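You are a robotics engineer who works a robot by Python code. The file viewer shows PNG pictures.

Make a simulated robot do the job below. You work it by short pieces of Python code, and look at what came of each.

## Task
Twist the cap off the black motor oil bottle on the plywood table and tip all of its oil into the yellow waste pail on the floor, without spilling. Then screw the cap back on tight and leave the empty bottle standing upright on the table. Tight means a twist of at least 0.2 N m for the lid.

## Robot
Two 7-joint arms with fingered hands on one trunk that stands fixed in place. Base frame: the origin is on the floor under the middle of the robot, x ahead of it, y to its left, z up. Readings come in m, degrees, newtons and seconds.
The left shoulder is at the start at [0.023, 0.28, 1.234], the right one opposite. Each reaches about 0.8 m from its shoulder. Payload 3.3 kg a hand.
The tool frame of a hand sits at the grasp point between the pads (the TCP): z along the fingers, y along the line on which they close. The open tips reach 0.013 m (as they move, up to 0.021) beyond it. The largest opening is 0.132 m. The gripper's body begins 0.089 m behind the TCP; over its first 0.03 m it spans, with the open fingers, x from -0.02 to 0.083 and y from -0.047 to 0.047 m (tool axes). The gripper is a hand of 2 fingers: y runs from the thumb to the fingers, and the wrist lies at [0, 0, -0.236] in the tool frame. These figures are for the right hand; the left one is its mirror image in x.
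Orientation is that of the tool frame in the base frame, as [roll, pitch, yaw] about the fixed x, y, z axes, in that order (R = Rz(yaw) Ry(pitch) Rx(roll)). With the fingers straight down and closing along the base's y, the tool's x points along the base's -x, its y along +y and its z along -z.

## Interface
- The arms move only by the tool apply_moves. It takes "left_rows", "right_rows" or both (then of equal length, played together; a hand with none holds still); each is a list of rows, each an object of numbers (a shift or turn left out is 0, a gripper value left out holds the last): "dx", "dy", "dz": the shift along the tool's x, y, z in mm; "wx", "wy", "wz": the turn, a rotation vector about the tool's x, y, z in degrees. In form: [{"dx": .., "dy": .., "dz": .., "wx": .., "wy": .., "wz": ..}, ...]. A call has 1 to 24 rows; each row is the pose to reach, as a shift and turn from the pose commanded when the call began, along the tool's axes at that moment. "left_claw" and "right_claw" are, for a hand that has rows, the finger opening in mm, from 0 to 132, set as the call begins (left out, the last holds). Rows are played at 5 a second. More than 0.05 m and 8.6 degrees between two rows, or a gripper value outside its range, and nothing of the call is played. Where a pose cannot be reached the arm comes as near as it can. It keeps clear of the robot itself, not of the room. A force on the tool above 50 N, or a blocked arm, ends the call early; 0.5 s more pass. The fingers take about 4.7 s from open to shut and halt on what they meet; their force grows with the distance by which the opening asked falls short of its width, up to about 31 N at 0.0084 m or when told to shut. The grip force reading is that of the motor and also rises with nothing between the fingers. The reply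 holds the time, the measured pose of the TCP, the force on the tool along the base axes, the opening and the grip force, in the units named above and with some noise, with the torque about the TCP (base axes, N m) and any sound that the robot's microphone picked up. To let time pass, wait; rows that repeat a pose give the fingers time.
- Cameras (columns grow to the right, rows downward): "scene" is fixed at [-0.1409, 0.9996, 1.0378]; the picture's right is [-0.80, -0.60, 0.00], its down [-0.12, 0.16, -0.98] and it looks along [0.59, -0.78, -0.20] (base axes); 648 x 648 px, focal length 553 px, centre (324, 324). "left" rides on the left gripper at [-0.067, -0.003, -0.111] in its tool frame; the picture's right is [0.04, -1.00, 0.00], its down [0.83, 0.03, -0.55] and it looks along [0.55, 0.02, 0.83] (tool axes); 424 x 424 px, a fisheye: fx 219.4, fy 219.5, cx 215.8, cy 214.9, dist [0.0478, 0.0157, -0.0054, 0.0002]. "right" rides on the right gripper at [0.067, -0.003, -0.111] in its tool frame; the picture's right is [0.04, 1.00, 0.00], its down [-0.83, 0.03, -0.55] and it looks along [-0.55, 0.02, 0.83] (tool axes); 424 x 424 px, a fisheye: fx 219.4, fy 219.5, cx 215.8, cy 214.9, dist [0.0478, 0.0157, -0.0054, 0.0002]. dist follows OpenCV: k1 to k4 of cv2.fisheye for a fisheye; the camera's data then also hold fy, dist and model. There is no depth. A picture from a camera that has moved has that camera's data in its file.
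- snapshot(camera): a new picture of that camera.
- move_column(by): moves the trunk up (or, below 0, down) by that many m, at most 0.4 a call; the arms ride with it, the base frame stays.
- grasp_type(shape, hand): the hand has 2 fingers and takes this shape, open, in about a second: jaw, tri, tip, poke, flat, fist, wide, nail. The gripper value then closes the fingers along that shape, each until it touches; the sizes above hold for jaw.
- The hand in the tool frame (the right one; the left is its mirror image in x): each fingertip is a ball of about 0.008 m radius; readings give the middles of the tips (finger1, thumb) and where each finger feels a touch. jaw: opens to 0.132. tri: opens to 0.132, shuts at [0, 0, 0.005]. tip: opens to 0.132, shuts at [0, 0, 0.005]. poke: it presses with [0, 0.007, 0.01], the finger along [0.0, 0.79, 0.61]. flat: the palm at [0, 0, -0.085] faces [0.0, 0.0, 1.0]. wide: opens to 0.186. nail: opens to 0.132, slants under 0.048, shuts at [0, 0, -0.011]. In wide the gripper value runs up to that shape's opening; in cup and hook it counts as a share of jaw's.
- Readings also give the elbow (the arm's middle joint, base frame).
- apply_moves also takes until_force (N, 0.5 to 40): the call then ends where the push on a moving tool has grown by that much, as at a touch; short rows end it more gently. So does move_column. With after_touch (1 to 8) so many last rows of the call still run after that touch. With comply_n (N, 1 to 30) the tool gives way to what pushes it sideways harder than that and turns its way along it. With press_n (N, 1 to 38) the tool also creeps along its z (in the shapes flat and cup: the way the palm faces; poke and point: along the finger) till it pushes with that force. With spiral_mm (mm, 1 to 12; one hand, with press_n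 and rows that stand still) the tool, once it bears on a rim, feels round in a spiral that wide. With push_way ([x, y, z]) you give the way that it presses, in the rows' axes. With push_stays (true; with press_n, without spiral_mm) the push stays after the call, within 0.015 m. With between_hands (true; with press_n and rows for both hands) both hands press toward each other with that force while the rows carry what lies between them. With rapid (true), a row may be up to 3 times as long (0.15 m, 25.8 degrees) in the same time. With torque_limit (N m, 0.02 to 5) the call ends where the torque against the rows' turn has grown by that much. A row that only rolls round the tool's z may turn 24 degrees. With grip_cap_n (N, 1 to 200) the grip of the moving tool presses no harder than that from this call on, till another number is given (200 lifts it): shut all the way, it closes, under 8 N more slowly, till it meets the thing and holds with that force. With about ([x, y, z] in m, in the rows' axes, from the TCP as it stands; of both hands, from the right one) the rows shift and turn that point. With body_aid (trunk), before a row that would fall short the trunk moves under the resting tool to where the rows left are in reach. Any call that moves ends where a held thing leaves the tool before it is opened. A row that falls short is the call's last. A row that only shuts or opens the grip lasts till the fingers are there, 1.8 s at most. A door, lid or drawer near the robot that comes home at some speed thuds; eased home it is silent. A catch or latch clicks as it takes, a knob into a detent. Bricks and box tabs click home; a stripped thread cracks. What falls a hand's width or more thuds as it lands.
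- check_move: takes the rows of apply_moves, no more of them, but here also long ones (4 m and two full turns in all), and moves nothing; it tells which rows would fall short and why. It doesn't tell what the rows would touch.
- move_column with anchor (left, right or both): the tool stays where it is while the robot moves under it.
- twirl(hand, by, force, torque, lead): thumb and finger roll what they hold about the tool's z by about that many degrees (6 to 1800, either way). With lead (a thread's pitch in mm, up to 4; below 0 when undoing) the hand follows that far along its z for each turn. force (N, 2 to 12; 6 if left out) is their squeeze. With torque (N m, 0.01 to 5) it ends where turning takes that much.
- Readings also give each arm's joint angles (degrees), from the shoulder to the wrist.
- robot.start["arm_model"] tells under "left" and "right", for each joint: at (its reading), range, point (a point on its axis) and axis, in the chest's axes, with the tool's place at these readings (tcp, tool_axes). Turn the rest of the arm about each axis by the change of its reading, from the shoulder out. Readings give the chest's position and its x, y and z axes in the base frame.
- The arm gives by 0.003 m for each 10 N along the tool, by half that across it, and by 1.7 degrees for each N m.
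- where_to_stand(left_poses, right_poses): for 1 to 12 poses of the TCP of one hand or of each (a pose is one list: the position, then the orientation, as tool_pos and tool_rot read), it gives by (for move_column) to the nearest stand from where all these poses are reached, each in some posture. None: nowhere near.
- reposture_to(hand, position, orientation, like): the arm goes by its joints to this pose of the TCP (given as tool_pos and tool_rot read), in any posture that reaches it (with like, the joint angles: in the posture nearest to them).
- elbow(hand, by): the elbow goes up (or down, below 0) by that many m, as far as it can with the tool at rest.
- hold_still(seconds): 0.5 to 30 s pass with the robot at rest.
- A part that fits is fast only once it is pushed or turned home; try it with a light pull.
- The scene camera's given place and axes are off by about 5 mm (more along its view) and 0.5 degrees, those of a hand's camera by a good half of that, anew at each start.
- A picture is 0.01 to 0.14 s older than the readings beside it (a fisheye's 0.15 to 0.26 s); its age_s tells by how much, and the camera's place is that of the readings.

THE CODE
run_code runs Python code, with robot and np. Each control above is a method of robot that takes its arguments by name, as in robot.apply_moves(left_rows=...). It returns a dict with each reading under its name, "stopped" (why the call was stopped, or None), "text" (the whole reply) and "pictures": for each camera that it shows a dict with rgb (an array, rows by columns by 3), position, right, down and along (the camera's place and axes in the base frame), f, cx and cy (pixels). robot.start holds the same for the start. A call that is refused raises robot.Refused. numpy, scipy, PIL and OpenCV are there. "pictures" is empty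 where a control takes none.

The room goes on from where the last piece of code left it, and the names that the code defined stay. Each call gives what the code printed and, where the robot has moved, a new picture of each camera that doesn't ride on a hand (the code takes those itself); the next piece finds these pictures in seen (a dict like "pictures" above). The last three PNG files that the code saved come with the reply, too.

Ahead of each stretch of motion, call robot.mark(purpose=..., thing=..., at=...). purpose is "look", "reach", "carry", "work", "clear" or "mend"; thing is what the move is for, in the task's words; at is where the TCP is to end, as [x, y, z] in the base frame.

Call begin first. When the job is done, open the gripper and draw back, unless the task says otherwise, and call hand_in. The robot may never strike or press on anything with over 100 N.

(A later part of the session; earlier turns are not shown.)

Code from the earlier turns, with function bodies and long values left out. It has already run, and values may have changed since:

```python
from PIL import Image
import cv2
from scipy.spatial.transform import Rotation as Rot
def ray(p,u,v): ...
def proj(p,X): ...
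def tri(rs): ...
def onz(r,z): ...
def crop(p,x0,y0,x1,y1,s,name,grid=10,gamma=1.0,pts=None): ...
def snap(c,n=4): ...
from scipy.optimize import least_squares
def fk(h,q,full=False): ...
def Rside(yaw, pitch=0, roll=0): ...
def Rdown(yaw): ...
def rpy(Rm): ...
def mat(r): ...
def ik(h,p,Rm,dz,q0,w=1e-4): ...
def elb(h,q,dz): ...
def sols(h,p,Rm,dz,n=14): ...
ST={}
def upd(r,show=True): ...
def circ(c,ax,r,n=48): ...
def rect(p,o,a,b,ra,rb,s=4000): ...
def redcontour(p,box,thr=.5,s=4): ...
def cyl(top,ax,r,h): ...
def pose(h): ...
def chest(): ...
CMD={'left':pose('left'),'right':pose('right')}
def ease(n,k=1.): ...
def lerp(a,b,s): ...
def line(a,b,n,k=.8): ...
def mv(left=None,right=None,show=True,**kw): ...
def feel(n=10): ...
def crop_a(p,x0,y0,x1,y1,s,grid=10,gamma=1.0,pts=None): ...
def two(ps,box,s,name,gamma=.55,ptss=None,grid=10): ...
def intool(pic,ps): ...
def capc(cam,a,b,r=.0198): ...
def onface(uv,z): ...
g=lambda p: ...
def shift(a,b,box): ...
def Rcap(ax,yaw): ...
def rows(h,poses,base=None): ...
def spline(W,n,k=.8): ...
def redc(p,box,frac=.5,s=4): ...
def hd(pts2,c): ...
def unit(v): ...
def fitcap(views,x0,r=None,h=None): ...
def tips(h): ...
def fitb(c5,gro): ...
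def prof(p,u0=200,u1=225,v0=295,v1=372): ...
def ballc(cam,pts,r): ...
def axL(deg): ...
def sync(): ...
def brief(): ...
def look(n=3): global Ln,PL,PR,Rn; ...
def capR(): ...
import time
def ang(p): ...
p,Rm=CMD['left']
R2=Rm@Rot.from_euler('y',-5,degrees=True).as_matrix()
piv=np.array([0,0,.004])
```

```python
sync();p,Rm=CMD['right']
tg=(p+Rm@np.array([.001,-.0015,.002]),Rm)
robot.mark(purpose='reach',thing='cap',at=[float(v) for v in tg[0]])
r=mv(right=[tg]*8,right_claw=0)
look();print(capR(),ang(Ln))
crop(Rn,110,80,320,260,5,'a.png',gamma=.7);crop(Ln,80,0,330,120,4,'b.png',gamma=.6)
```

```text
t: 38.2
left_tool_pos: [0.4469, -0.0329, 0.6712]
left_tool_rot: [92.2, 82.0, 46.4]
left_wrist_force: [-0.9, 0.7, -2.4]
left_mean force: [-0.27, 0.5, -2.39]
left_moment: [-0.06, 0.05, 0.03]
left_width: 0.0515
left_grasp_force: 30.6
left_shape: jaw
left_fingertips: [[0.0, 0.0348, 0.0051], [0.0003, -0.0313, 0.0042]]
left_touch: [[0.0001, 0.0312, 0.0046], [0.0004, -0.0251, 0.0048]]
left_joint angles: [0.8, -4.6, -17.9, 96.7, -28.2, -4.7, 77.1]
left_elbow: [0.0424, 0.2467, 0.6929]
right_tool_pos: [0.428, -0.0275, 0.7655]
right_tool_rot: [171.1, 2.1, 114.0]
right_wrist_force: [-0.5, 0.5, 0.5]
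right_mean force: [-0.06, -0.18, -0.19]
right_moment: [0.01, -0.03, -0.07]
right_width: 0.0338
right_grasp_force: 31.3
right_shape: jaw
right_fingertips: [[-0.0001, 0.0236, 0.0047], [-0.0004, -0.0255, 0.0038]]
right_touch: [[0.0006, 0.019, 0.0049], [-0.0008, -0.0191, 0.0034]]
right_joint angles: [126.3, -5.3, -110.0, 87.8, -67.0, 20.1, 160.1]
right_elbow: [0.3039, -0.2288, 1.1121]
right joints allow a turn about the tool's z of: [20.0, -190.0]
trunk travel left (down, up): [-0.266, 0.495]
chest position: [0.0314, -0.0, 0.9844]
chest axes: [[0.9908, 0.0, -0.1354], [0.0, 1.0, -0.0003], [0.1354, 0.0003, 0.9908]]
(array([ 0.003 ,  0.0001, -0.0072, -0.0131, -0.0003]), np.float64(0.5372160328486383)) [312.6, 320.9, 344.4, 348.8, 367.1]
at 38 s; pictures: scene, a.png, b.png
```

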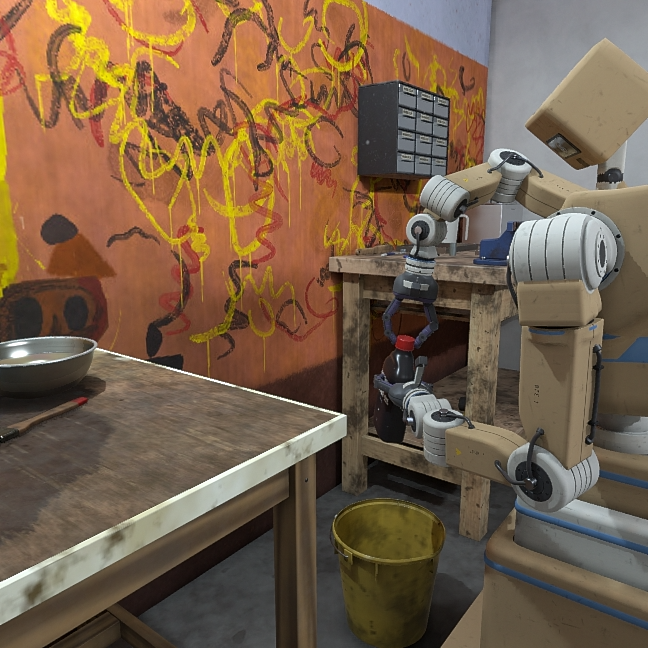

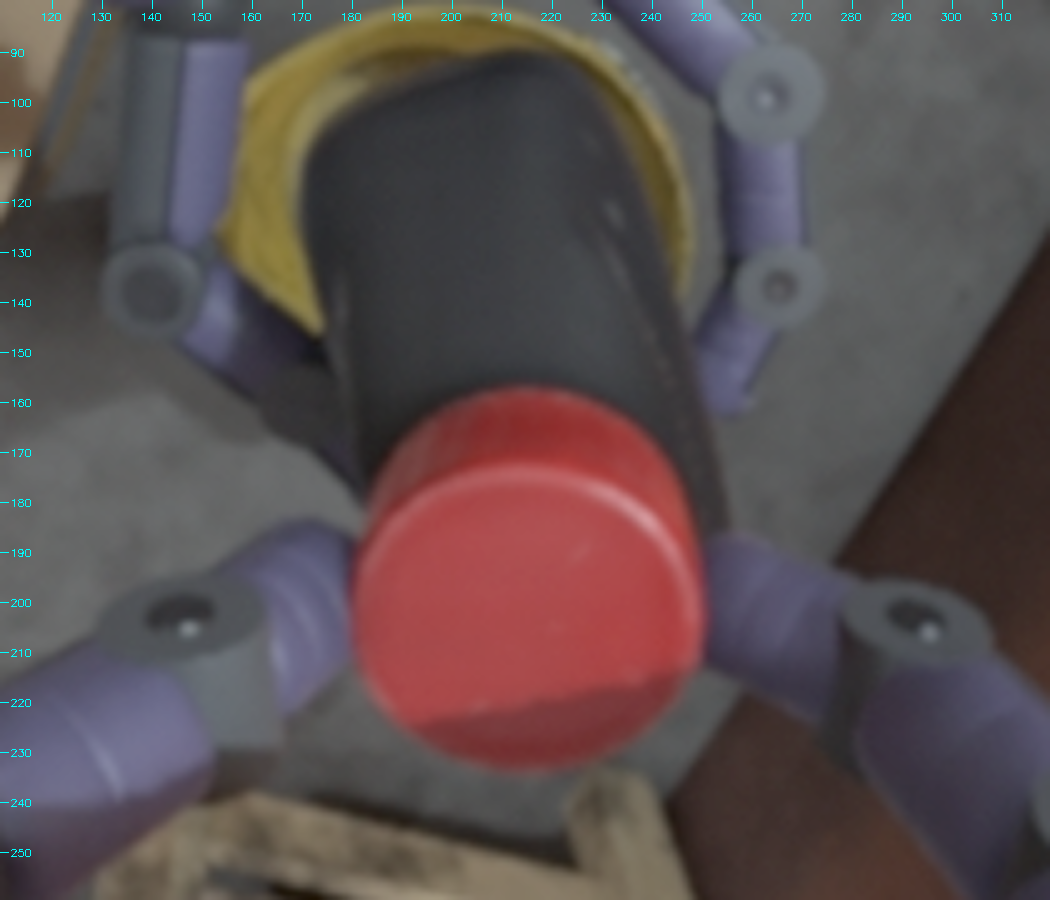

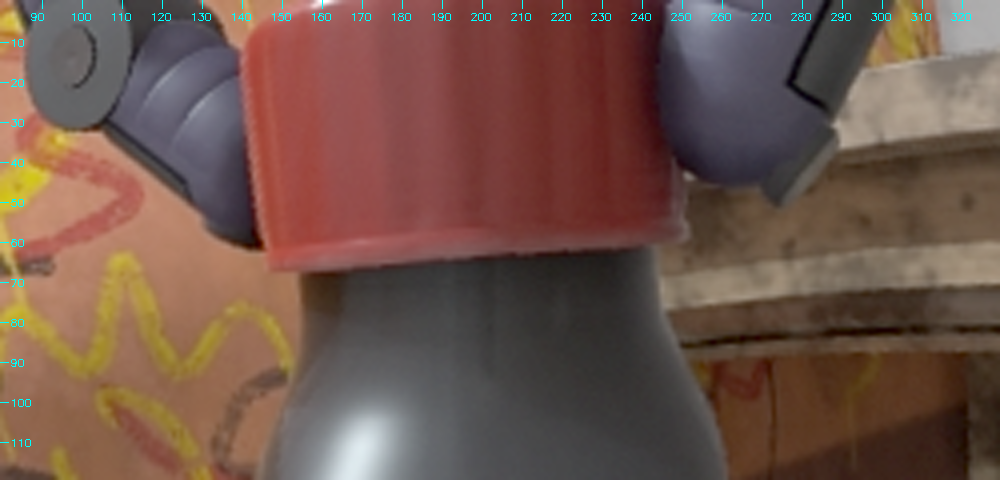

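```python
sync()
def screw(base,axw,cen,degs,lead):
    # degs>0: counter-clockwise seen from above (undo); lead in m per turn
    out=[]
    for d in degs:
        Q=Rot.from_rotvec(axw*np.radians(d)).as_matrix()
        out.append((cen+Q@(base[0]-cen)+axw*lead*d/360,Q@base[1]))
    return out
B0=CMD['right'];BL0=CMD['left']
print(B0[1].T@BL0[1]@axL(7.3))
AX=unit(B0[1]@np.array([.025,-.008,-1]));CEN=B0[0]+B0[1]@np.array([.0003,-.0008,.004])
print(robot.check_move(right_rows=rows('right',screw(B0,AX,CEN,np.arange(1,23)*15,.003)))['text'])
L_t=Ln;R_t=Rn
robot.mark(purpose='work',thing='cap',at=[float(v) for v in B0[0]])
r=mv(right=screw(B0,AX,CEN,[2,5,9,14,20,27,34,40],.003),torque_limit=1.5)
look();print(capR(),ang(Ln))
two([R_t,Rn],(130,70,300,250),4,'a.png',gamma=.7);two([L_t,Ln],(90,0,310,380),3,'b.png',gamma=.6,grid=20)
```

```text
[ 0.0306 -0.0171 -0.9994]
every row is in reach
right fingertips at the last pose, as now bent (base frame): [[0.452, -0.032, 0.766], [0.403, -0.027, 0.759]]
t: 40.6
left_tool_pos: [0.4469, -0.033, 0.6707]
left_tool_rot: [91.7, 82.3, 45.4]
left_wrist_force: [-0.6, 0.0, -2.3]
left_moment: [0.01, 0.04, 0.0]
left_width: 0.0515
left_grasp_force: 30.9
left_shape: jaw
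left_fingertips: [[0.0, 0.0352, 0.004], [0.0003, -0.0313, 0.0042]]
left_touch: [[-0.0003, 0.0308, 0.0042], [0.0001, -0.0264, 0.0035]]
left_joint angles: [1.2, -4.3, -17.8, 96.8, -28.7, -4.7, 77.7]
left_elbow: [0.0448, 0.2487, 0.689]
right_tool_pos: [0.4291, -0.0277, 0.7652]
right_tool_rot: [175.4, 7.1, 153.7]
right_wrist_force: [0.1, -0.9, -0.6]
right_moment: [-0.06, 0.03, -0.03]
right_width: 0.0341
right_grasp_force: 31.2
right_shape: jaw
right_fingertips: [[-0.0001, 0.0236, 0.0047], [0.0001, -0.0239, 0.0038]]
right_touch: [[0.0001, 0.0191, 0.0056], [0.0002, -0.0196, 0.004]]
right_joint angles: [131.6, -7.8, -117.5, 88.4, -58.3, 25.7, 123.7]
right_elbow: [0.2918, -0.2172, 1.1292]
right joints allow a turn about the tool's z of: [60.0, -130.0]
trunk travel left (down, up): [-0.266, 0.495]
chest position: [0.0324, 0.0002, 0.9819]
chest axes: [[0.9906, -0.0001, -0.1365], [0.0, 1.0, -0.0005], [0.1365, 0.0005, 0.9906]]
(array([ 0.0032, -0.0011, -0.0087, -0.0519,  0.0156]), np.float64(0.8397163384567324)) [310.9, 320.0, 345.2, 349.9, 369.4]
at 41 s; pictures: scene, a.png, b.png
```

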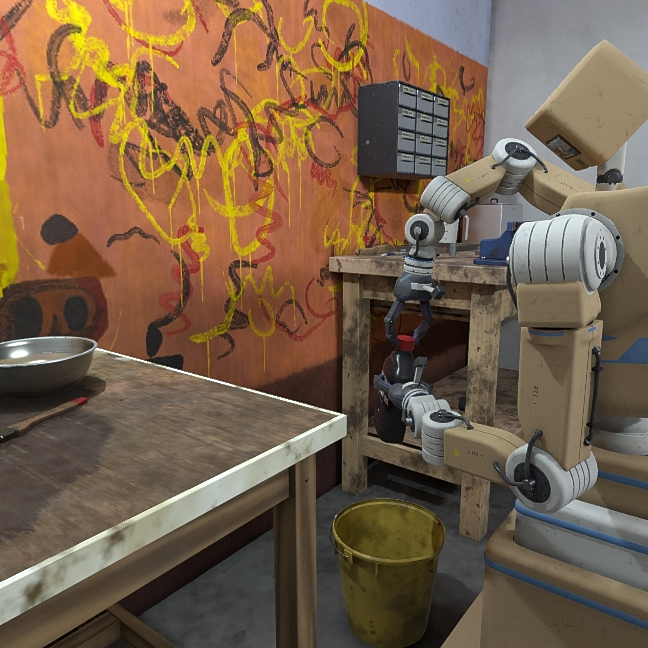

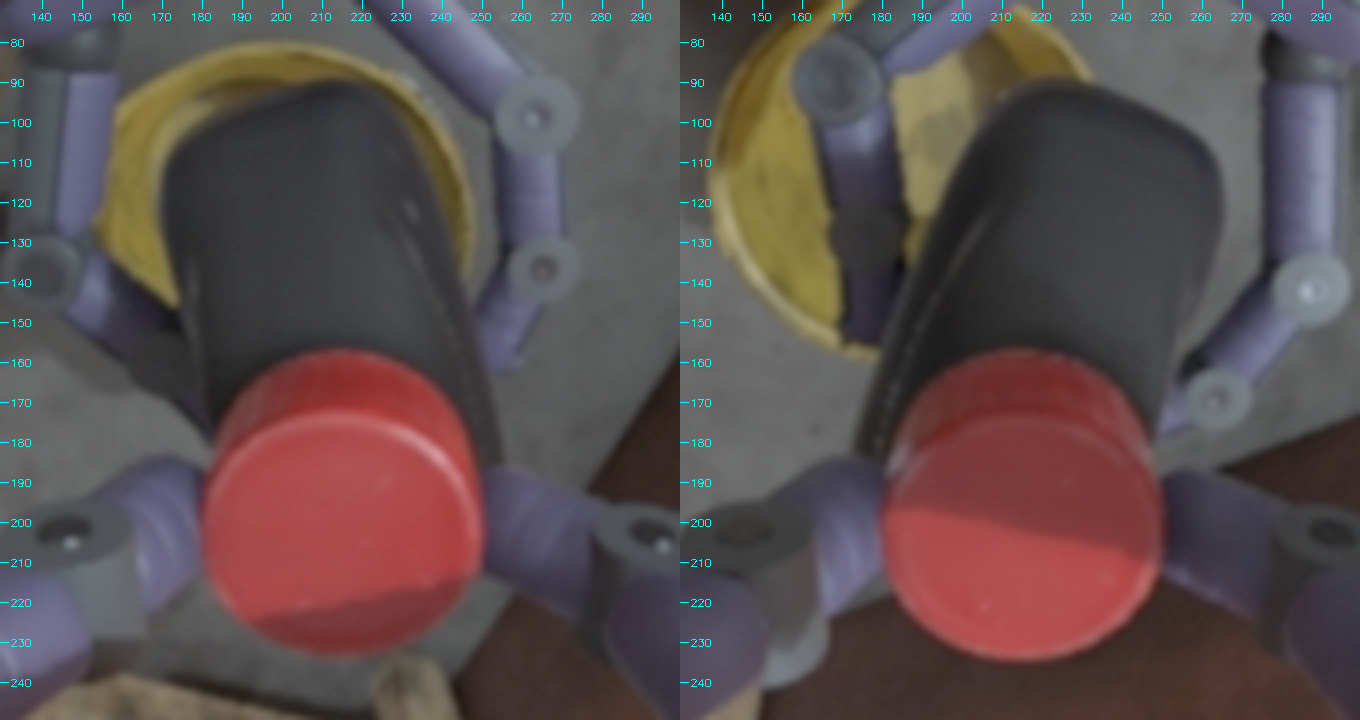

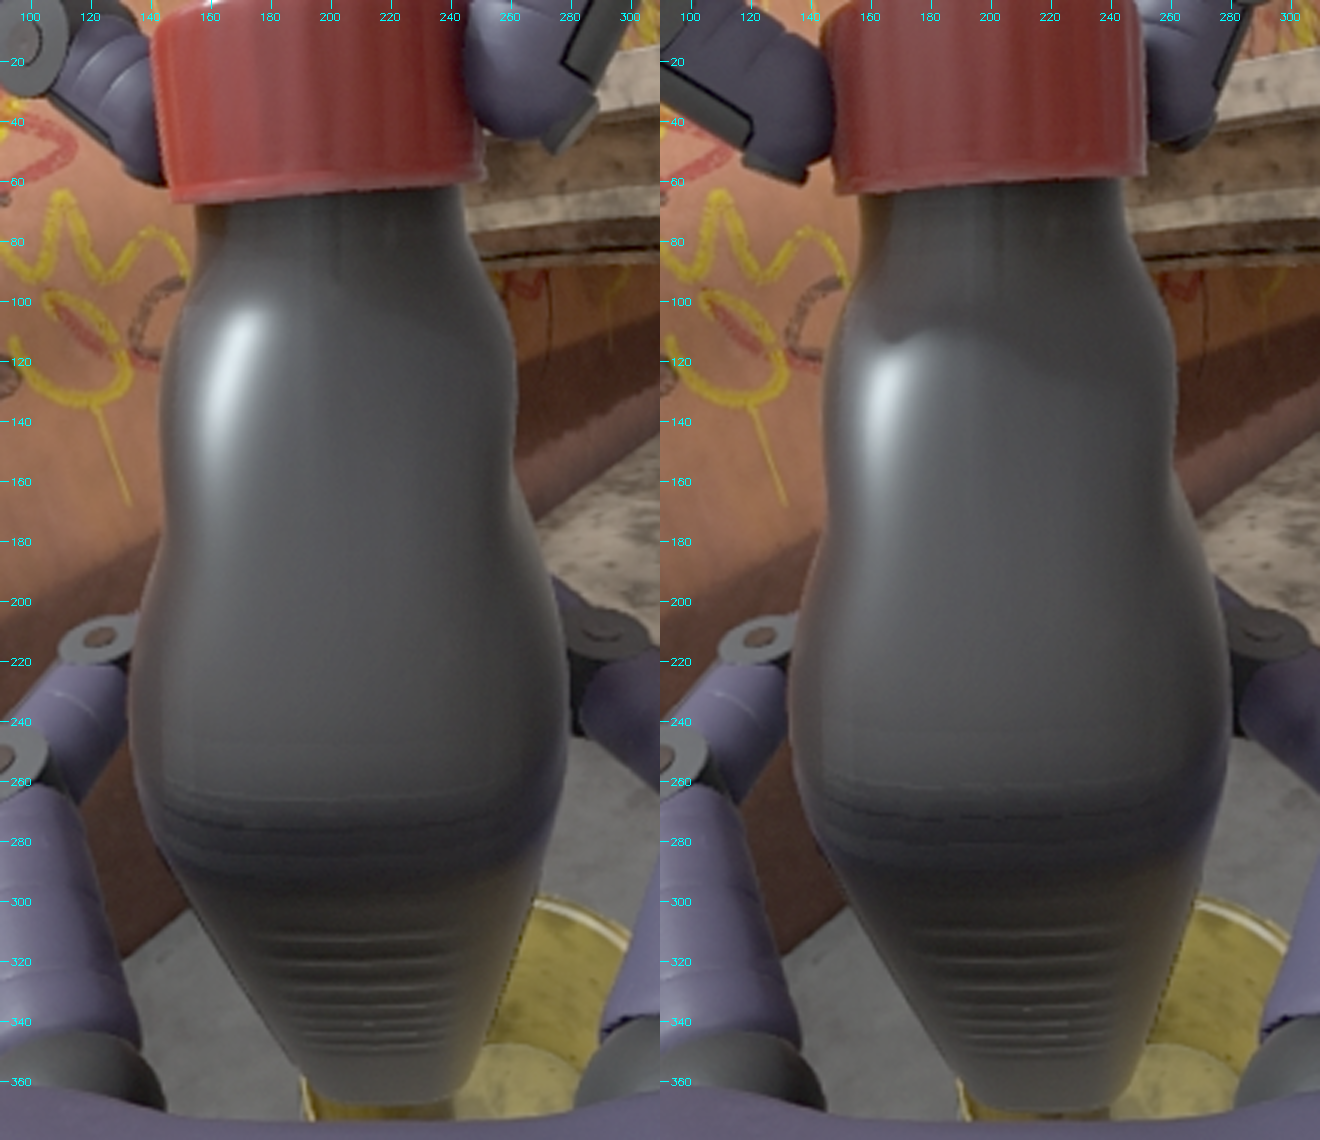

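```python
robot.mark(purpose='work',thing='cap',at=[float(v) for v in B0[0]+.003*AX])
r=mv(right=screw(B0,AX,CEN,40+140*ease(10,.5),.003),torque_limit=.8,show=False);brief()
look();print(capR(),ang(Ln));La,Ra=Ln,Rn
F=np.array(ST['right_wrist_force'])
if not r['stopped'] and np.linalg.norm(F)<6:
    r=mv(right=screw(B0,AX,CEN,180+140*ease(10,.5),.003),torque_limit=.8)
    look();print(capR(),ang(Ln))
two([Ra,Rn],(130,70,300,250),4,'a.png',gamma=.7);two([La,Ln],(90,0,310,380),3,'b.png',gamma=.6,grid=20)
```

```text
left [0.4465, -0.0322, 0.6716] [91.6, 82.1, 46.1] F [-2.4, -1.5, -2.6] M [0.09, -0.13, 0.08] w 0.0515 31.0 j7 76.9
right [0.4274, -0.0283, 0.7649] [-169.8, -4.7, -66.4] F [2.0, 1.3, -0.3] M [0.04, -0.06, -0.04] w 0.0343 30.9 j7 -10.0
(array([ 0.0048,  0.0002, -0.0104, -0.0454,  0.021 ]), np.float64(0.7120549764080751)) [310.8, 319.9, 341.0, 345.2, 350.0]
t: 45.4
left_tool_pos: [0.4468, -0.0317, 0.6715]
left_tool_rot: [91.9, 82.3, 46.3]
left_wrist_force: [-1.2, 0.1, -3.6]
left_moment: [0.03, 0.01, 0.01]
left_width: 0.0515
left_grasp_force: 31.3
left_shape: jaw
left_fingertips: [[0.0, 0.0352, 0.004], [-0.0003, -0.0317, 0.0047]]
left_touch: [[0.0008, 0.0313, 0.0036], [-0.0004, -0.0271, 0.0042]]
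left_joint angles: [0.9, -4.7, -17.9, 96.4, -28.1, -4.5, 77.1]
left_elbow: [0.0407, 0.2455, 0.6946]
right_tool_pos: [0.4266, -0.0292, 0.7661]
right_tool_rot: [171.0, -4.9, 74.7]
right_wrist_force: [0.3, 0.9, 0.7]
right_moment: [-0.01, -0.02, 0.03]
right_width: 0.0341
right_grasp_force: 30.9
right_shape: jaw
right_fingertips: [[-0.0001, 0.0236, 0.0047], [0.0002, -0.0238, 0.0039]]
right_touch: [[0.0, 0.0191, 0.0053], [0.0004, -0.0192, 0.004]]
right_joint angles: [139.0, -9.3, -127.1, 94.6, -42.8, 26.9, -148.2]
right_elbow: [0.2697, -0.2118, 1.1585]
right joints allow a turn about the tool's z of: [330.0, -30.0]
trunk travel left (down, up): [-0.266, 0.495]
chest position: [0.0313, -0.0002, 0.9838]
chest axes: [[0.9908, -0.0001, -0.1353], [0.0, 1.0, -0.0005], [0.1353, 0.0005, 0.9908]]
(array([ 0.0042,  0.0008, -0.0096, -0.0724,  0.0098]), np.float64(0.567037765268943)) [310.8, 319.9, 345.2, 349.9, 369.5]
at 45 s; pictures: scene, a.png, b.png
```

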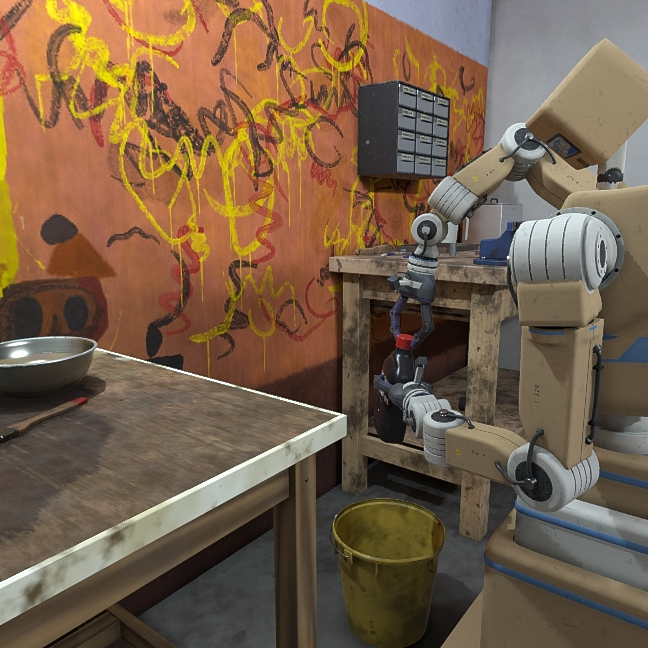

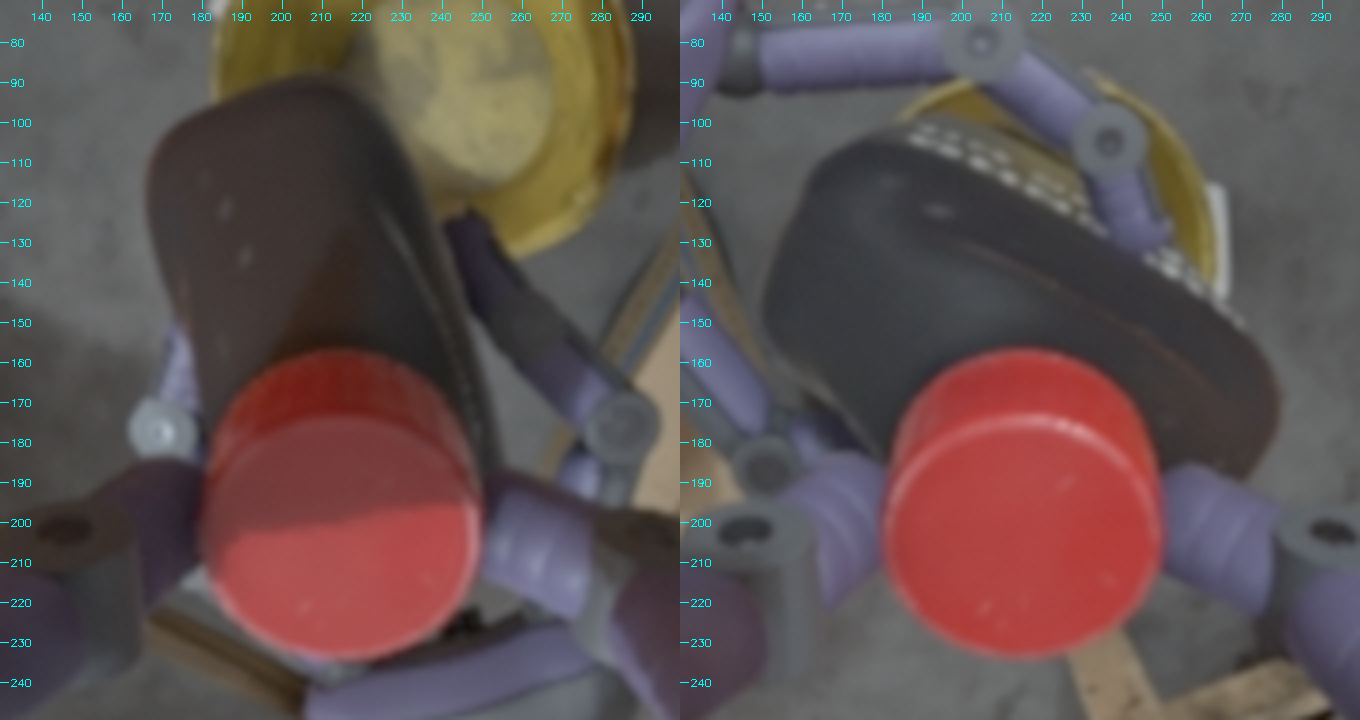

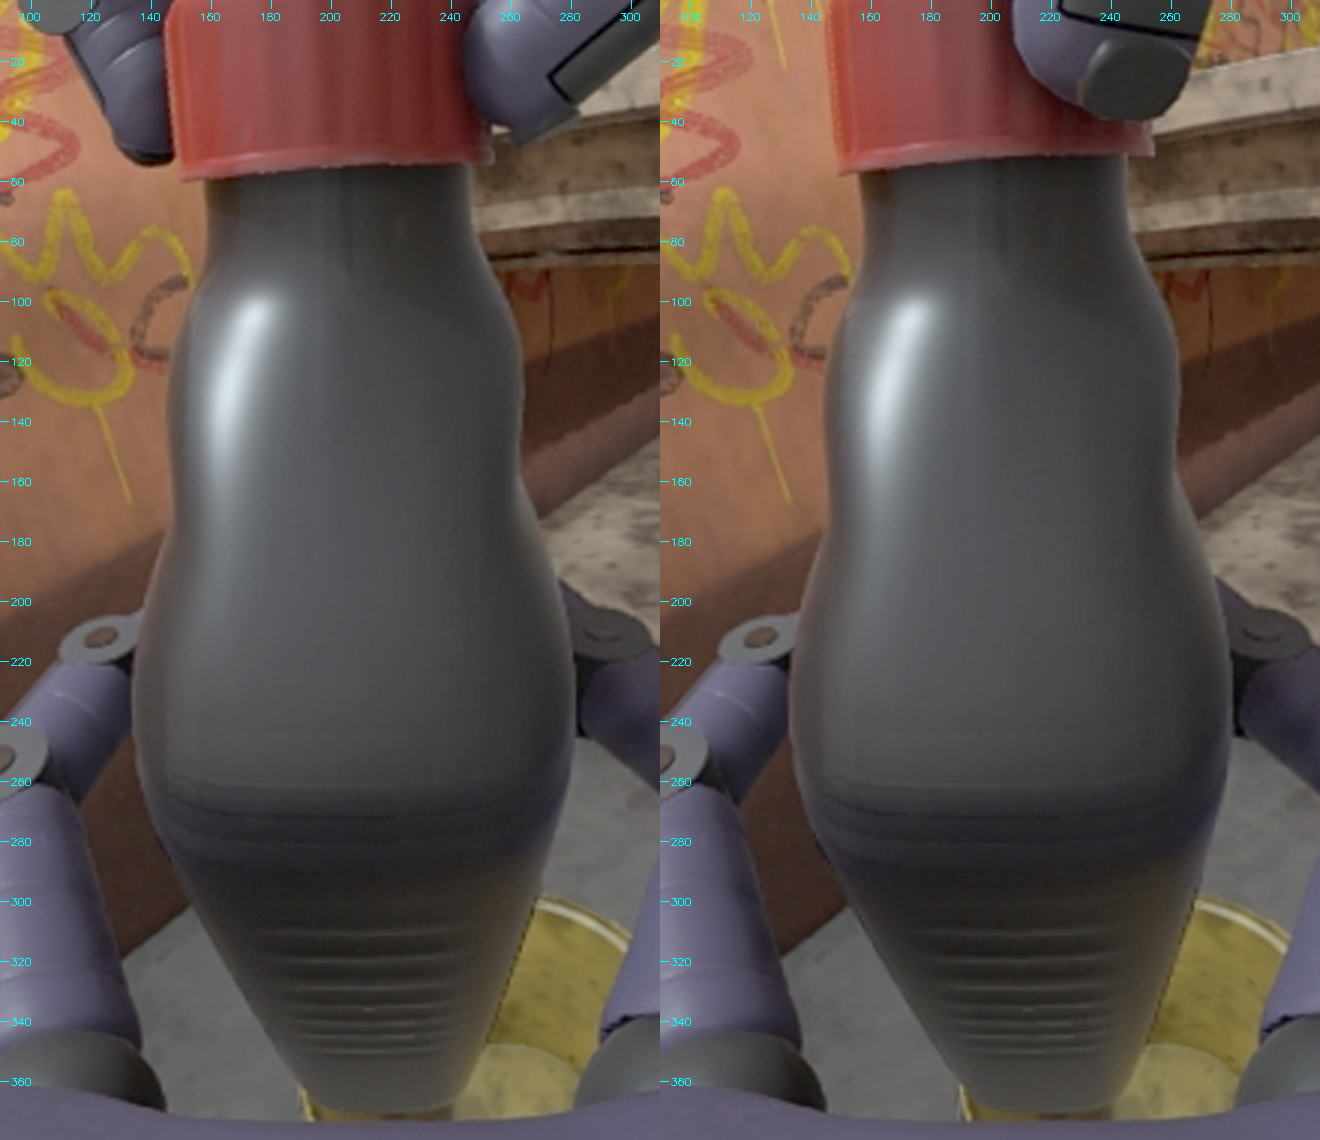

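```python
OFF={'PL':pose('left'),'PR':pose('right'),'L':Ln,'R':Rn,'cmdR':CMD['right'],'ql':ST['left_joint angles'],'qr':ST['right_joint angles']}
AXB=unit(pose('left')[1]@axL(5.7));print(AXB,AX)
p,Rm=CMD['right']
robot.mark(purpose='work',thing='cap',at=[float(v) for v in p+.03*AXB])
r=mv(right=[(p+AXB*d,Rm) for d in np.arange(1,7)*.001],until_force=4)
look();print(capR(),ang(Ln))
two([OFF['L'],Ln],(90,0,310,380),3,'b.png',gamma=.6,grid=20)
```

```text
[-0.1616 -0.0254  0.9865] [-0.1734 -0.0103  0.9848]
t: 46.9
left_tool_pos: [0.4468, -0.0318, 0.6718]
left_tool_rot: [91.8, 82.4, 46.2]
left_wrist_force: [-0.5, 0.0, -1.7]
left_moment: [0.02, -0.01, 0.01]
left_width: 0.0515
left_grasp_force: 31.2
left_shape: jaw
left_fingertips: [[0.0, 0.0352, 0.004], [-0.0002, -0.0312, 0.0039]]
left_touch: [[-0.0006, 0.0308, 0.0044], [-0.0008, -0.0271, 0.0038]]
left_joint angles: [0.9, -4.7, -17.9, 96.5, -28.2, -4.5, 77.2]
left_elbow: [0.0407, 0.2455, 0.6946]
right_tool_pos: [0.4254, -0.0302, 0.7722]
right_tool_rot: [171.1, -5.0, 74.5]
right_wrist_force: [0.8, 0.0, 0.3]
right_moment: [-0.02, -0.02, 0.0]
right_width: 0.0341
right_grasp_force: 31.6
right_shape: jaw
right_fingertips: [[-0.0001, 0.0236, 0.0047], [0.0002, -0.0238, 0.0039]]
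right_touch: [[0.0002, 0.0192, 0.0055], [0.0001, -0.0182, 0.0041]]
right_joint angles: [139.7, -9.0, -126.6, 94.9, -43.0, 27.6, -147.9]
right_elbow: [0.2688, -0.2142, 1.1587]
right joints allow a turn about the tool's z of: [330.0, -30.0]
trunk travel left (down, up): [-0.266, 0.495]
chest position: [0.0313, -0.0003, 0.9838]
chest axes: [[0.9908, 0.0, -0.1353], [0.0, 1.0, -0.0004], [0.1353, 0.0004, 0.9908]]
(array([ 0.0043,  0.0005, -0.008 , -0.0591,  0.0085]), np.float64(0.5821309536922213)) [311.3, 320.1, 345.1, 349.4, 369.6]
at 47 s; pictures: scene, b.png
```

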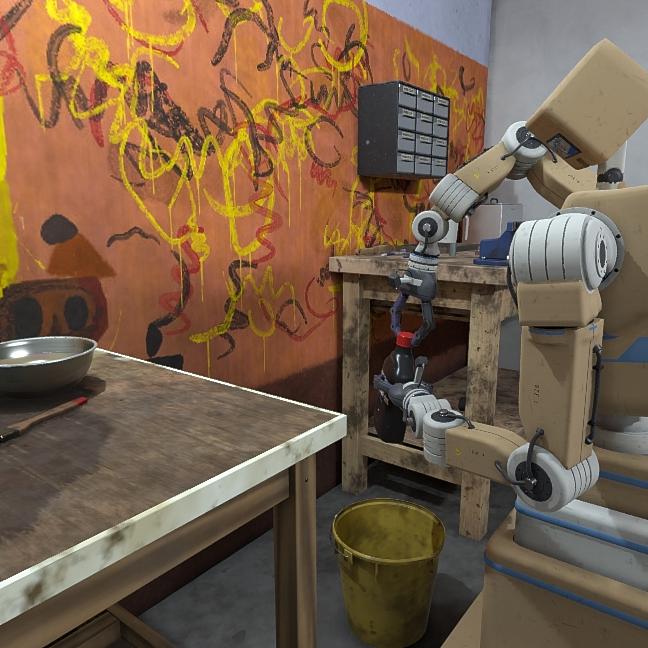

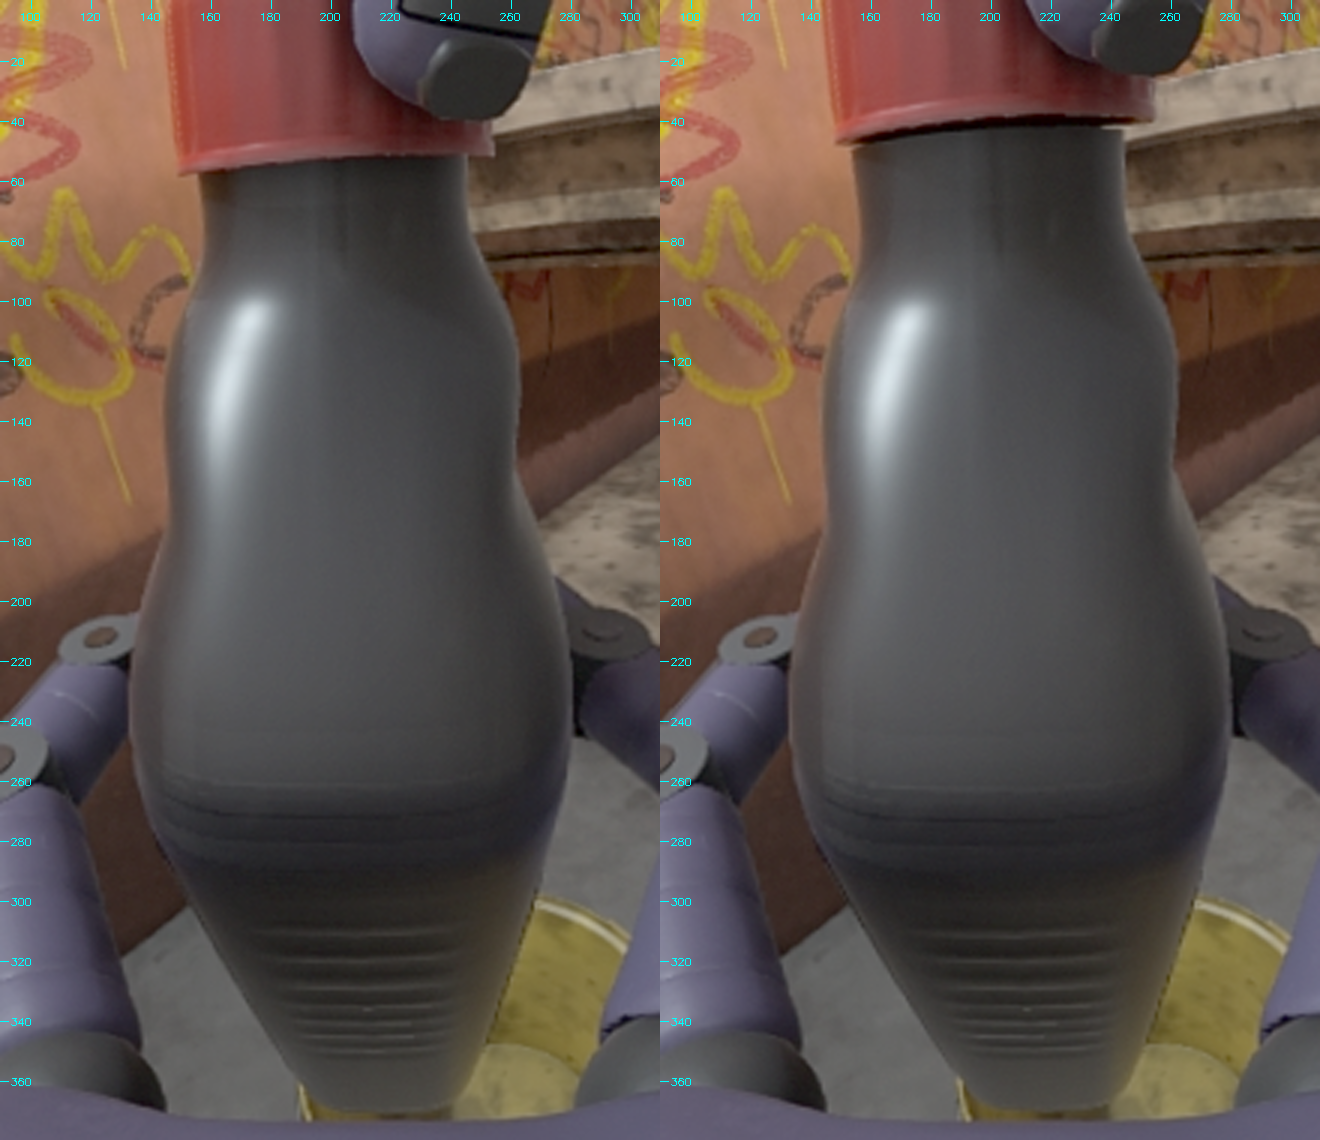

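```python
UP={'PL':pose('left'),'PR':pose('right'),'L':Ln,'R':Rn}
p,Rm=CMD['right']
W=spline([p,p+.025*AXB+[0,-.004,0],[.42,-.09,.812],[.42,-.22,.81]],10)
Rp=[(w,Rm) for w in W]
t=robot.check_move(right_rows=rows('right',Rp))['text'];print(t)
if 'short' not in t:
    robot.mark(purpose='carry',thing='cap',at=[.42,-.22,.81])
    r=mv(right=Rp,show=False);brief()
    look();print(capR(),ang(Ln));La,Ra=Ln,Rn
    robot.mark(purpose='carry',thing='black motor oil bottle',at=[.447,-.032,.47])
    r=upd(robot.move_column(by=-.2));sync()
    look();print(capR(),ang(Ln))
    two([Ra,Rn],(0,0,424,424),2,'a.png',gamma=.8,grid=50);two([La,Ln],(0,0,424,424),2,'b.png',gamma=.7,grid=50)
```

```text
every row is in reach
right fingertips at the last pose, as now bent (base frame): [[0.443, -0.228, 0.807], [0.398, -0.215, 0.801]]
left [0.4469, -0.0325, 0.6717] [92.3, 82.4, 46.5] F [-0.4, -0.8, -2.6] M [-0.05, 0.0, 0.05] w 0.0515 31.2 j7 77.3
right [0.4184, -0.224, 0.8093] [170.9, -4.6, 74.5] F [-0.5, -0.8, 0.4] M [0.03, 0.0, 0.0] w 0.0341 31.5 j7 -169.1
(array([ 0.0046,  0.0007, -0.0058, -0.0421,  0.0114]), np.float64(0.5712836242441216)) [309.9, 319.1, 341.1, 345.7, 350.2]
t: 52.3
left_tool_pos: [0.4489, -0.0326, 0.5291]
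left_tool_rot: [91.0, 82.0, 45.4]
left_wrist_force: [-0.5, -0.2, -2.4]
left_moment: [0.01, 0.0, -0.02]
left_width: 0.0515
left_grasp_force: 31.0
left_shape: jaw
left_fingertips: [[0.0, 0.0352, 0.004], [-0.0002, -0.0312, 0.0039]]
left_touch: [[0.0004, 0.0317, 0.0042], [-0.0001, -0.0259, 0.0046]]
left_joint angles: [3.3, -5.0, -17.6, 102.0, -29.1, -5.4, 75.4]
left_elbow: [0.0405, 0.247, 0.5469]
left hand out of reach, approached as far as the arm can: row 1 (row 1: the arm would meet the robot's body; short by 0.057 m and 0.0 degrees)
right_tool_pos: [0.419, -0.2222, 0.665]
right_tool_rot: [171.1, -4.7, 74.5]
right_wrist_force: [-0.9, -0.7, -0.8]
right_moment: [0.02, -0.01, 0.01]
right_width: 0.0341
right_grasp_force: 31.0
right_shape: jaw
right_fingertips: [[-0.0001, 0.0236, 0.0047], [0.0002, -0.0238, 0.0039]]
right_touch: [[-0.0003, 0.0192, 0.0054], [-0.0001, -0.0195, 0.005]]
right_joint angles: [156.3, 28.8, -126.0, 122.9, -57.2, 21.9, -164.4]
right_elbow: [0.2601, -0.4006, 1.0312]
trunk travel left (down, up): [-0.123, 0.638]
chest position: [0.0598, -0.001, 0.8399]
chest axes: [[0.9617, 0.0002, -0.2741], [0.0, 1.0, 0.0007], [0.2741, -0.0007, 0.9617]]
(array([ 0.0043,  0.0019, -0.0081, -0.0338,  0.0103]), np.float64(0.5507362933746247)) [313.0, 321.1, 344.2, 348.2, 366.0]
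at 52 s; pictures: scene, a.png, b.png
```

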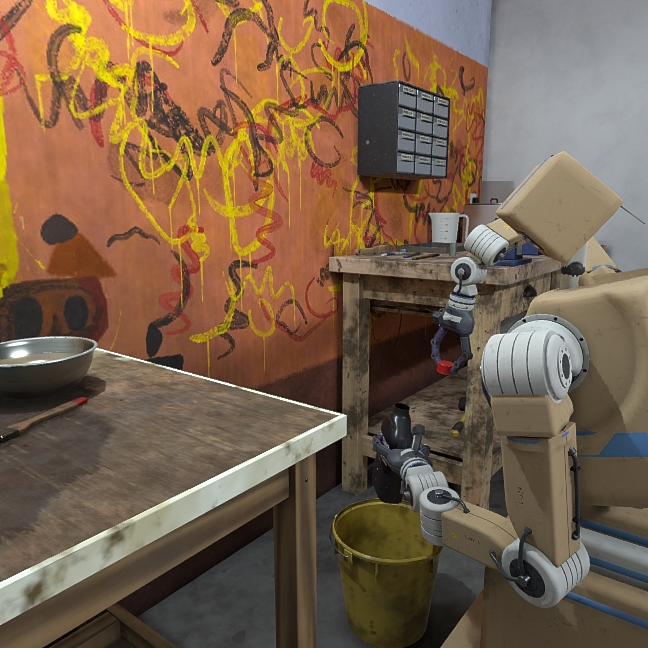

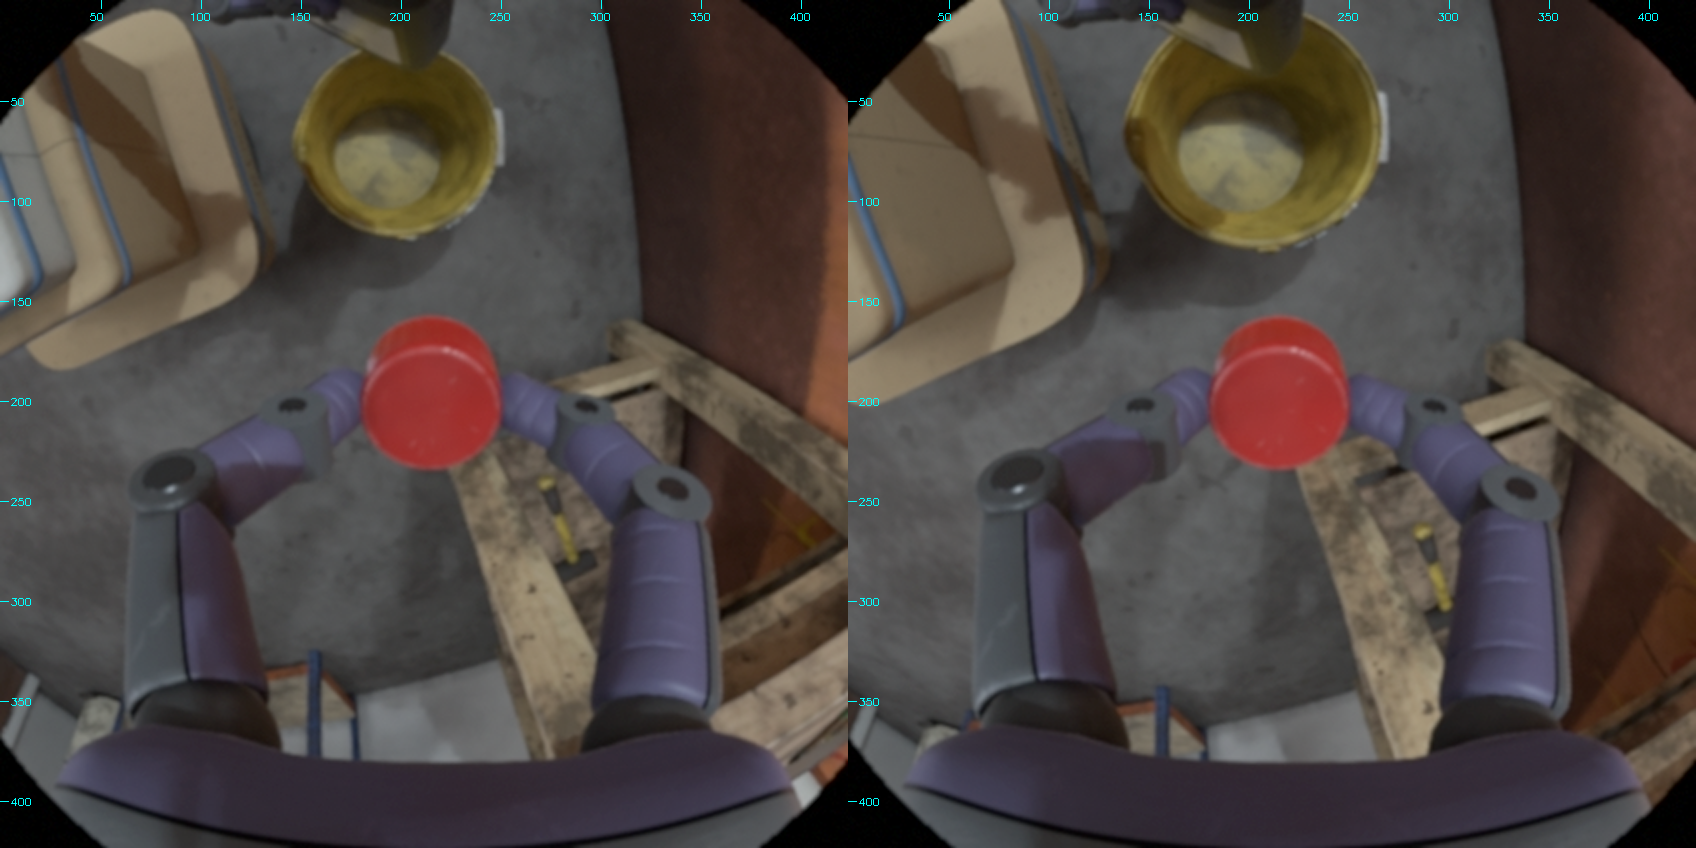

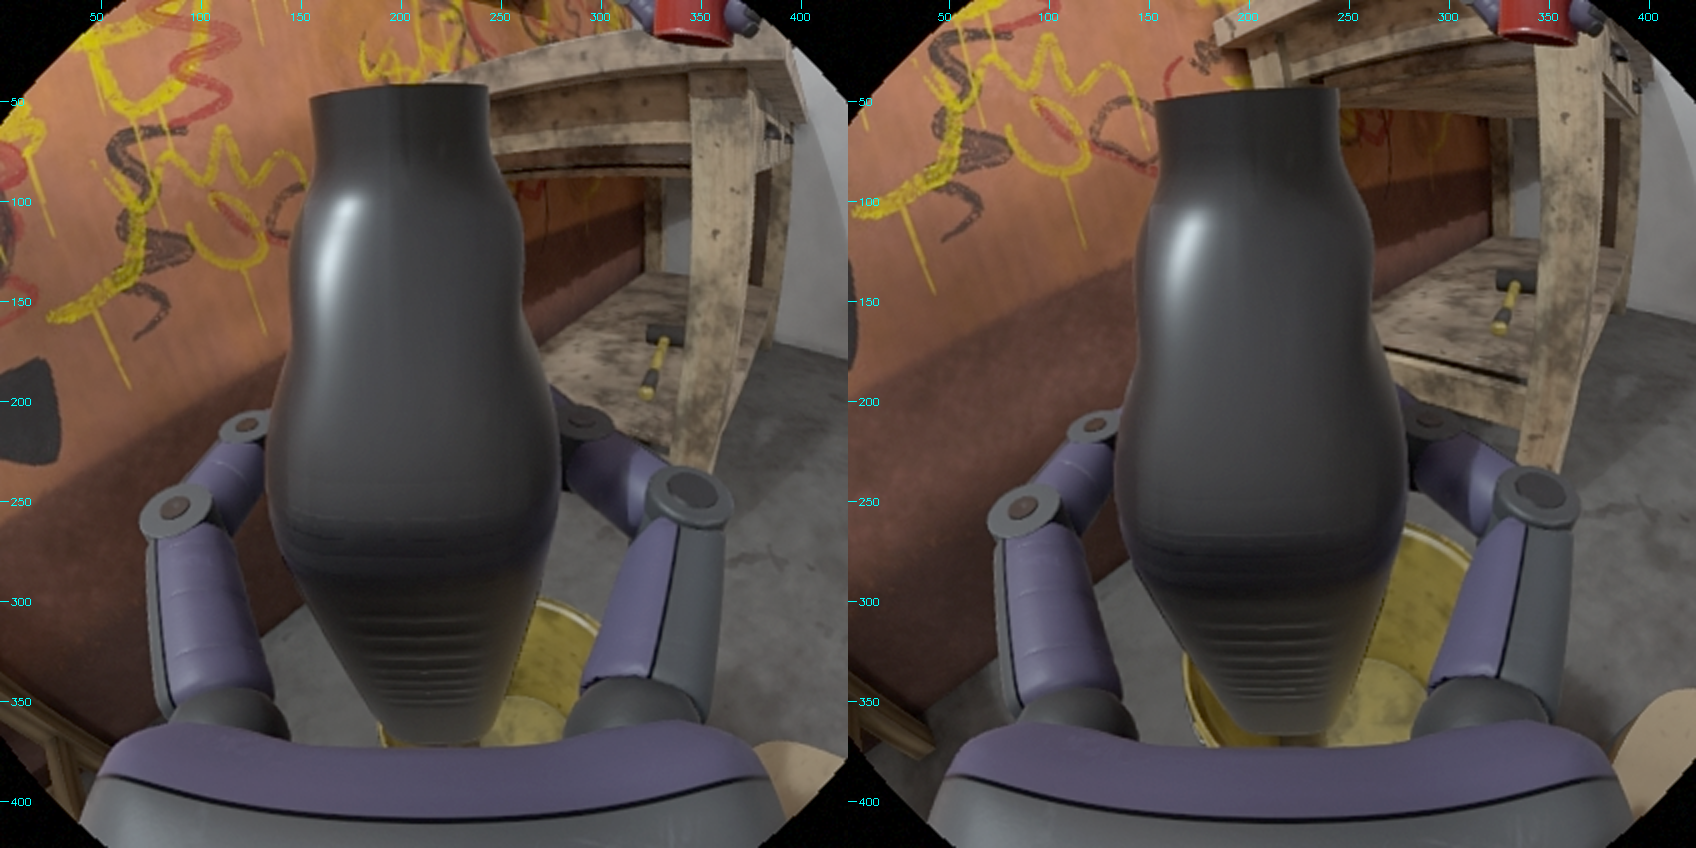

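```python
C0,CA=chest()
def yellowc(p,box,s=3):
    x0,y0,x1,y1=box
    a=cv2.resize(p['rgb'][y0:y1,x0:x1].astype(np.float32),None,fx=s,fy=s,interpolation=cv2.INTER_CUBIC)
    m=((a[...,1]-a[...,2])>16).astype(np.uint8)
    c=max(cv2.findContours(m,cv2.RETR_EXTERNAL,cv2.CHAIN_APPROX_NONE)[0],key=cv2.contourArea)[:,0].astype(float)
    return (c+.5)/s-.5+[x0,y0]
cs=[(Ra,yellowc(Ra,(140,15,260,125))[::10]),(Rn,yellowc(Rn,(135,0,275,130))[::10])]
cs=[(p,c[(c[:,1]>42)&(c[:,0]>170)]) for p,c in cs]
def res(x): return [np.hypot(*(onz(ray(p,*q),.257)[:2]-x[:2]))-x[2] for p,c in cs for q in c]
f=least_squares(res,[.49,-.1,.14],loss='soft_l1',f_scale=.002);print(f.x,np.std(f.fun));PC=f.x[:2]
MT=np.array([-.0855,.003,-.019])
def pourpose(roll,z,back,yaw=-36,pitch=4):
    Rm=Rside(yaw,pitch,roll); n=np.array([-np.sin(np.radians(yaw)),np.cos(np.radians(yaw)),0])
    return np.r_[PC,z]+back*n-Rm@MT,Rm
PA=pourpose(72,.455,.025)
ph1=line(CMD['left'],PA,13,.7)
ph2=[pourpose(72+56*s,.455-.08*s,.025-.01*s) for s in np.arange(1,25)/24]
ph3=[pourpose(128+30*s,.375-.025*s,.015-.01*s) for s in ease(8,.6)]
q=np.array(ST['left_joint angles'])
for P_ in ph1[3::4]+ph2[5::6]+ph3[3::4]:
    q,e=ik('left',*P_,0,q,w=1e-3);print(P_[0],q.round(0),round(e,4),elb('left',q,0))
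print(robot.check_move(left_rows=rows('left',ph1+ph2[3::4]+ph3[1::2]))['text'])
```

```text
[ 0.4984 -0.0873  0.1427] 0.0018580001668772536
[ 0.4794 -0.0276  0.5036] [ 10.  -3. -19.  93. -24.  -3.  61.] 0.0 [0.0721 0.2518 0.5453]
[ 0.5313 -0.019   0.4602] [ 20.  -2. -25.  76. -14.   5.  38.] 0.0 [0.1239 0.2576 0.5488]
[ 0.5699 -0.0126  0.428 ] [ 30.  -3. -31.  57.  -6.  16.  23.] 0.0 [0.1691 0.2494 0.5607]
[ 0.5765 -0.011   0.4247] [ 32.  -2. -36.  54.  -1.  18.  12.] 0.0 [0.1801 0.2526 0.5644]
[ 0.576  -0.0142  0.4255] [ 33.  -1. -41.  54.   3.  17.   2.] 0.0 [0.1837 0.2555 0.5655]
[ 0.5725 -0.0214  0.4256] [ 34.  -0. -46.  54.   8.  17.  -8.] 0.0 [0.1862 0.2554 0.5665]
[ 0.5661 -0.0323  0.4238] [ 35.  -1. -51.  53.  13.  16. -19.] 0.0 [0.1879 0.2514 0.5676]
[ 0.555  -0.0495  0.4275] [ 35.  -1. -57.  54.  18.  14. -31.] 0.0 [0.1868 0.2468 0.5676]
[ 0.5416 -0.0694  0.4266] [ 35.  -3. -63.  52.  24.  13. -43.] 0.0 [0.186  0.2356 0.5688]
every row is in reach
left fingertips at the last pose, as now bent (base frame): [[0.525, -0.098, 0.438], [0.559, -0.047, 0.414]]
at 52 s; pictures: scene
```

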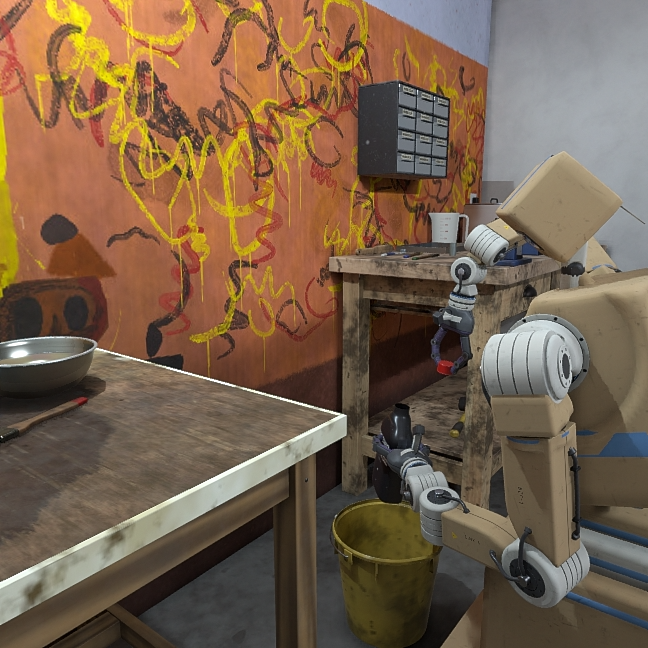

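```python
PC=np.array([.497,-.09])
pp=lambda roll,z,back:pourpose(roll,z,back,-34,0)
PA=pp(66,.447,.022)
ph1=line(CMD['left'],PA,13,.7)
ph2=[pp(66+36*s,.447-.057*s,.022) for s in np.arange(1,15)/14]
ph3=[pp(102+56*s,.39-.06*np.sin(s*np.pi/2),.022-.017*s) for s in np.arange(1,25)/24]
t=robot.check_move(left_rows=rows('left',ph1+ph2[3::5]+ph3[3::4]))['text'];print(t)
def views(name='a.png'):
    Image.fromarray(np.hstack([crop_a(p,0,0,424,424,2,gamma=.7,grid=50) for p in(Ln,Rn)])).save(name)
if 'short' not in t:
    robot.mark(purpose='carry',thing='black motor oil bottle',at=[float(v) for v in PA[0]])
    r=mv(left=ph1);look();print(ang(Ln));views()
```

```text
left hand would fall short: row 20, 21, 22 (row 20: the arm would meet the robot's body; short by 0.004 m and 3.0 degrees; the last pose is in reach with the trunk moved by -0.05 m; with body_aid the robot looks for a place from which the rows are in reach)
left fingertips at the last pose, as now bent (base frame): [[0.518, -0.096, 0.42], [0.553, -0.045, 0.396]]
at 52 s; pictures: scene
```

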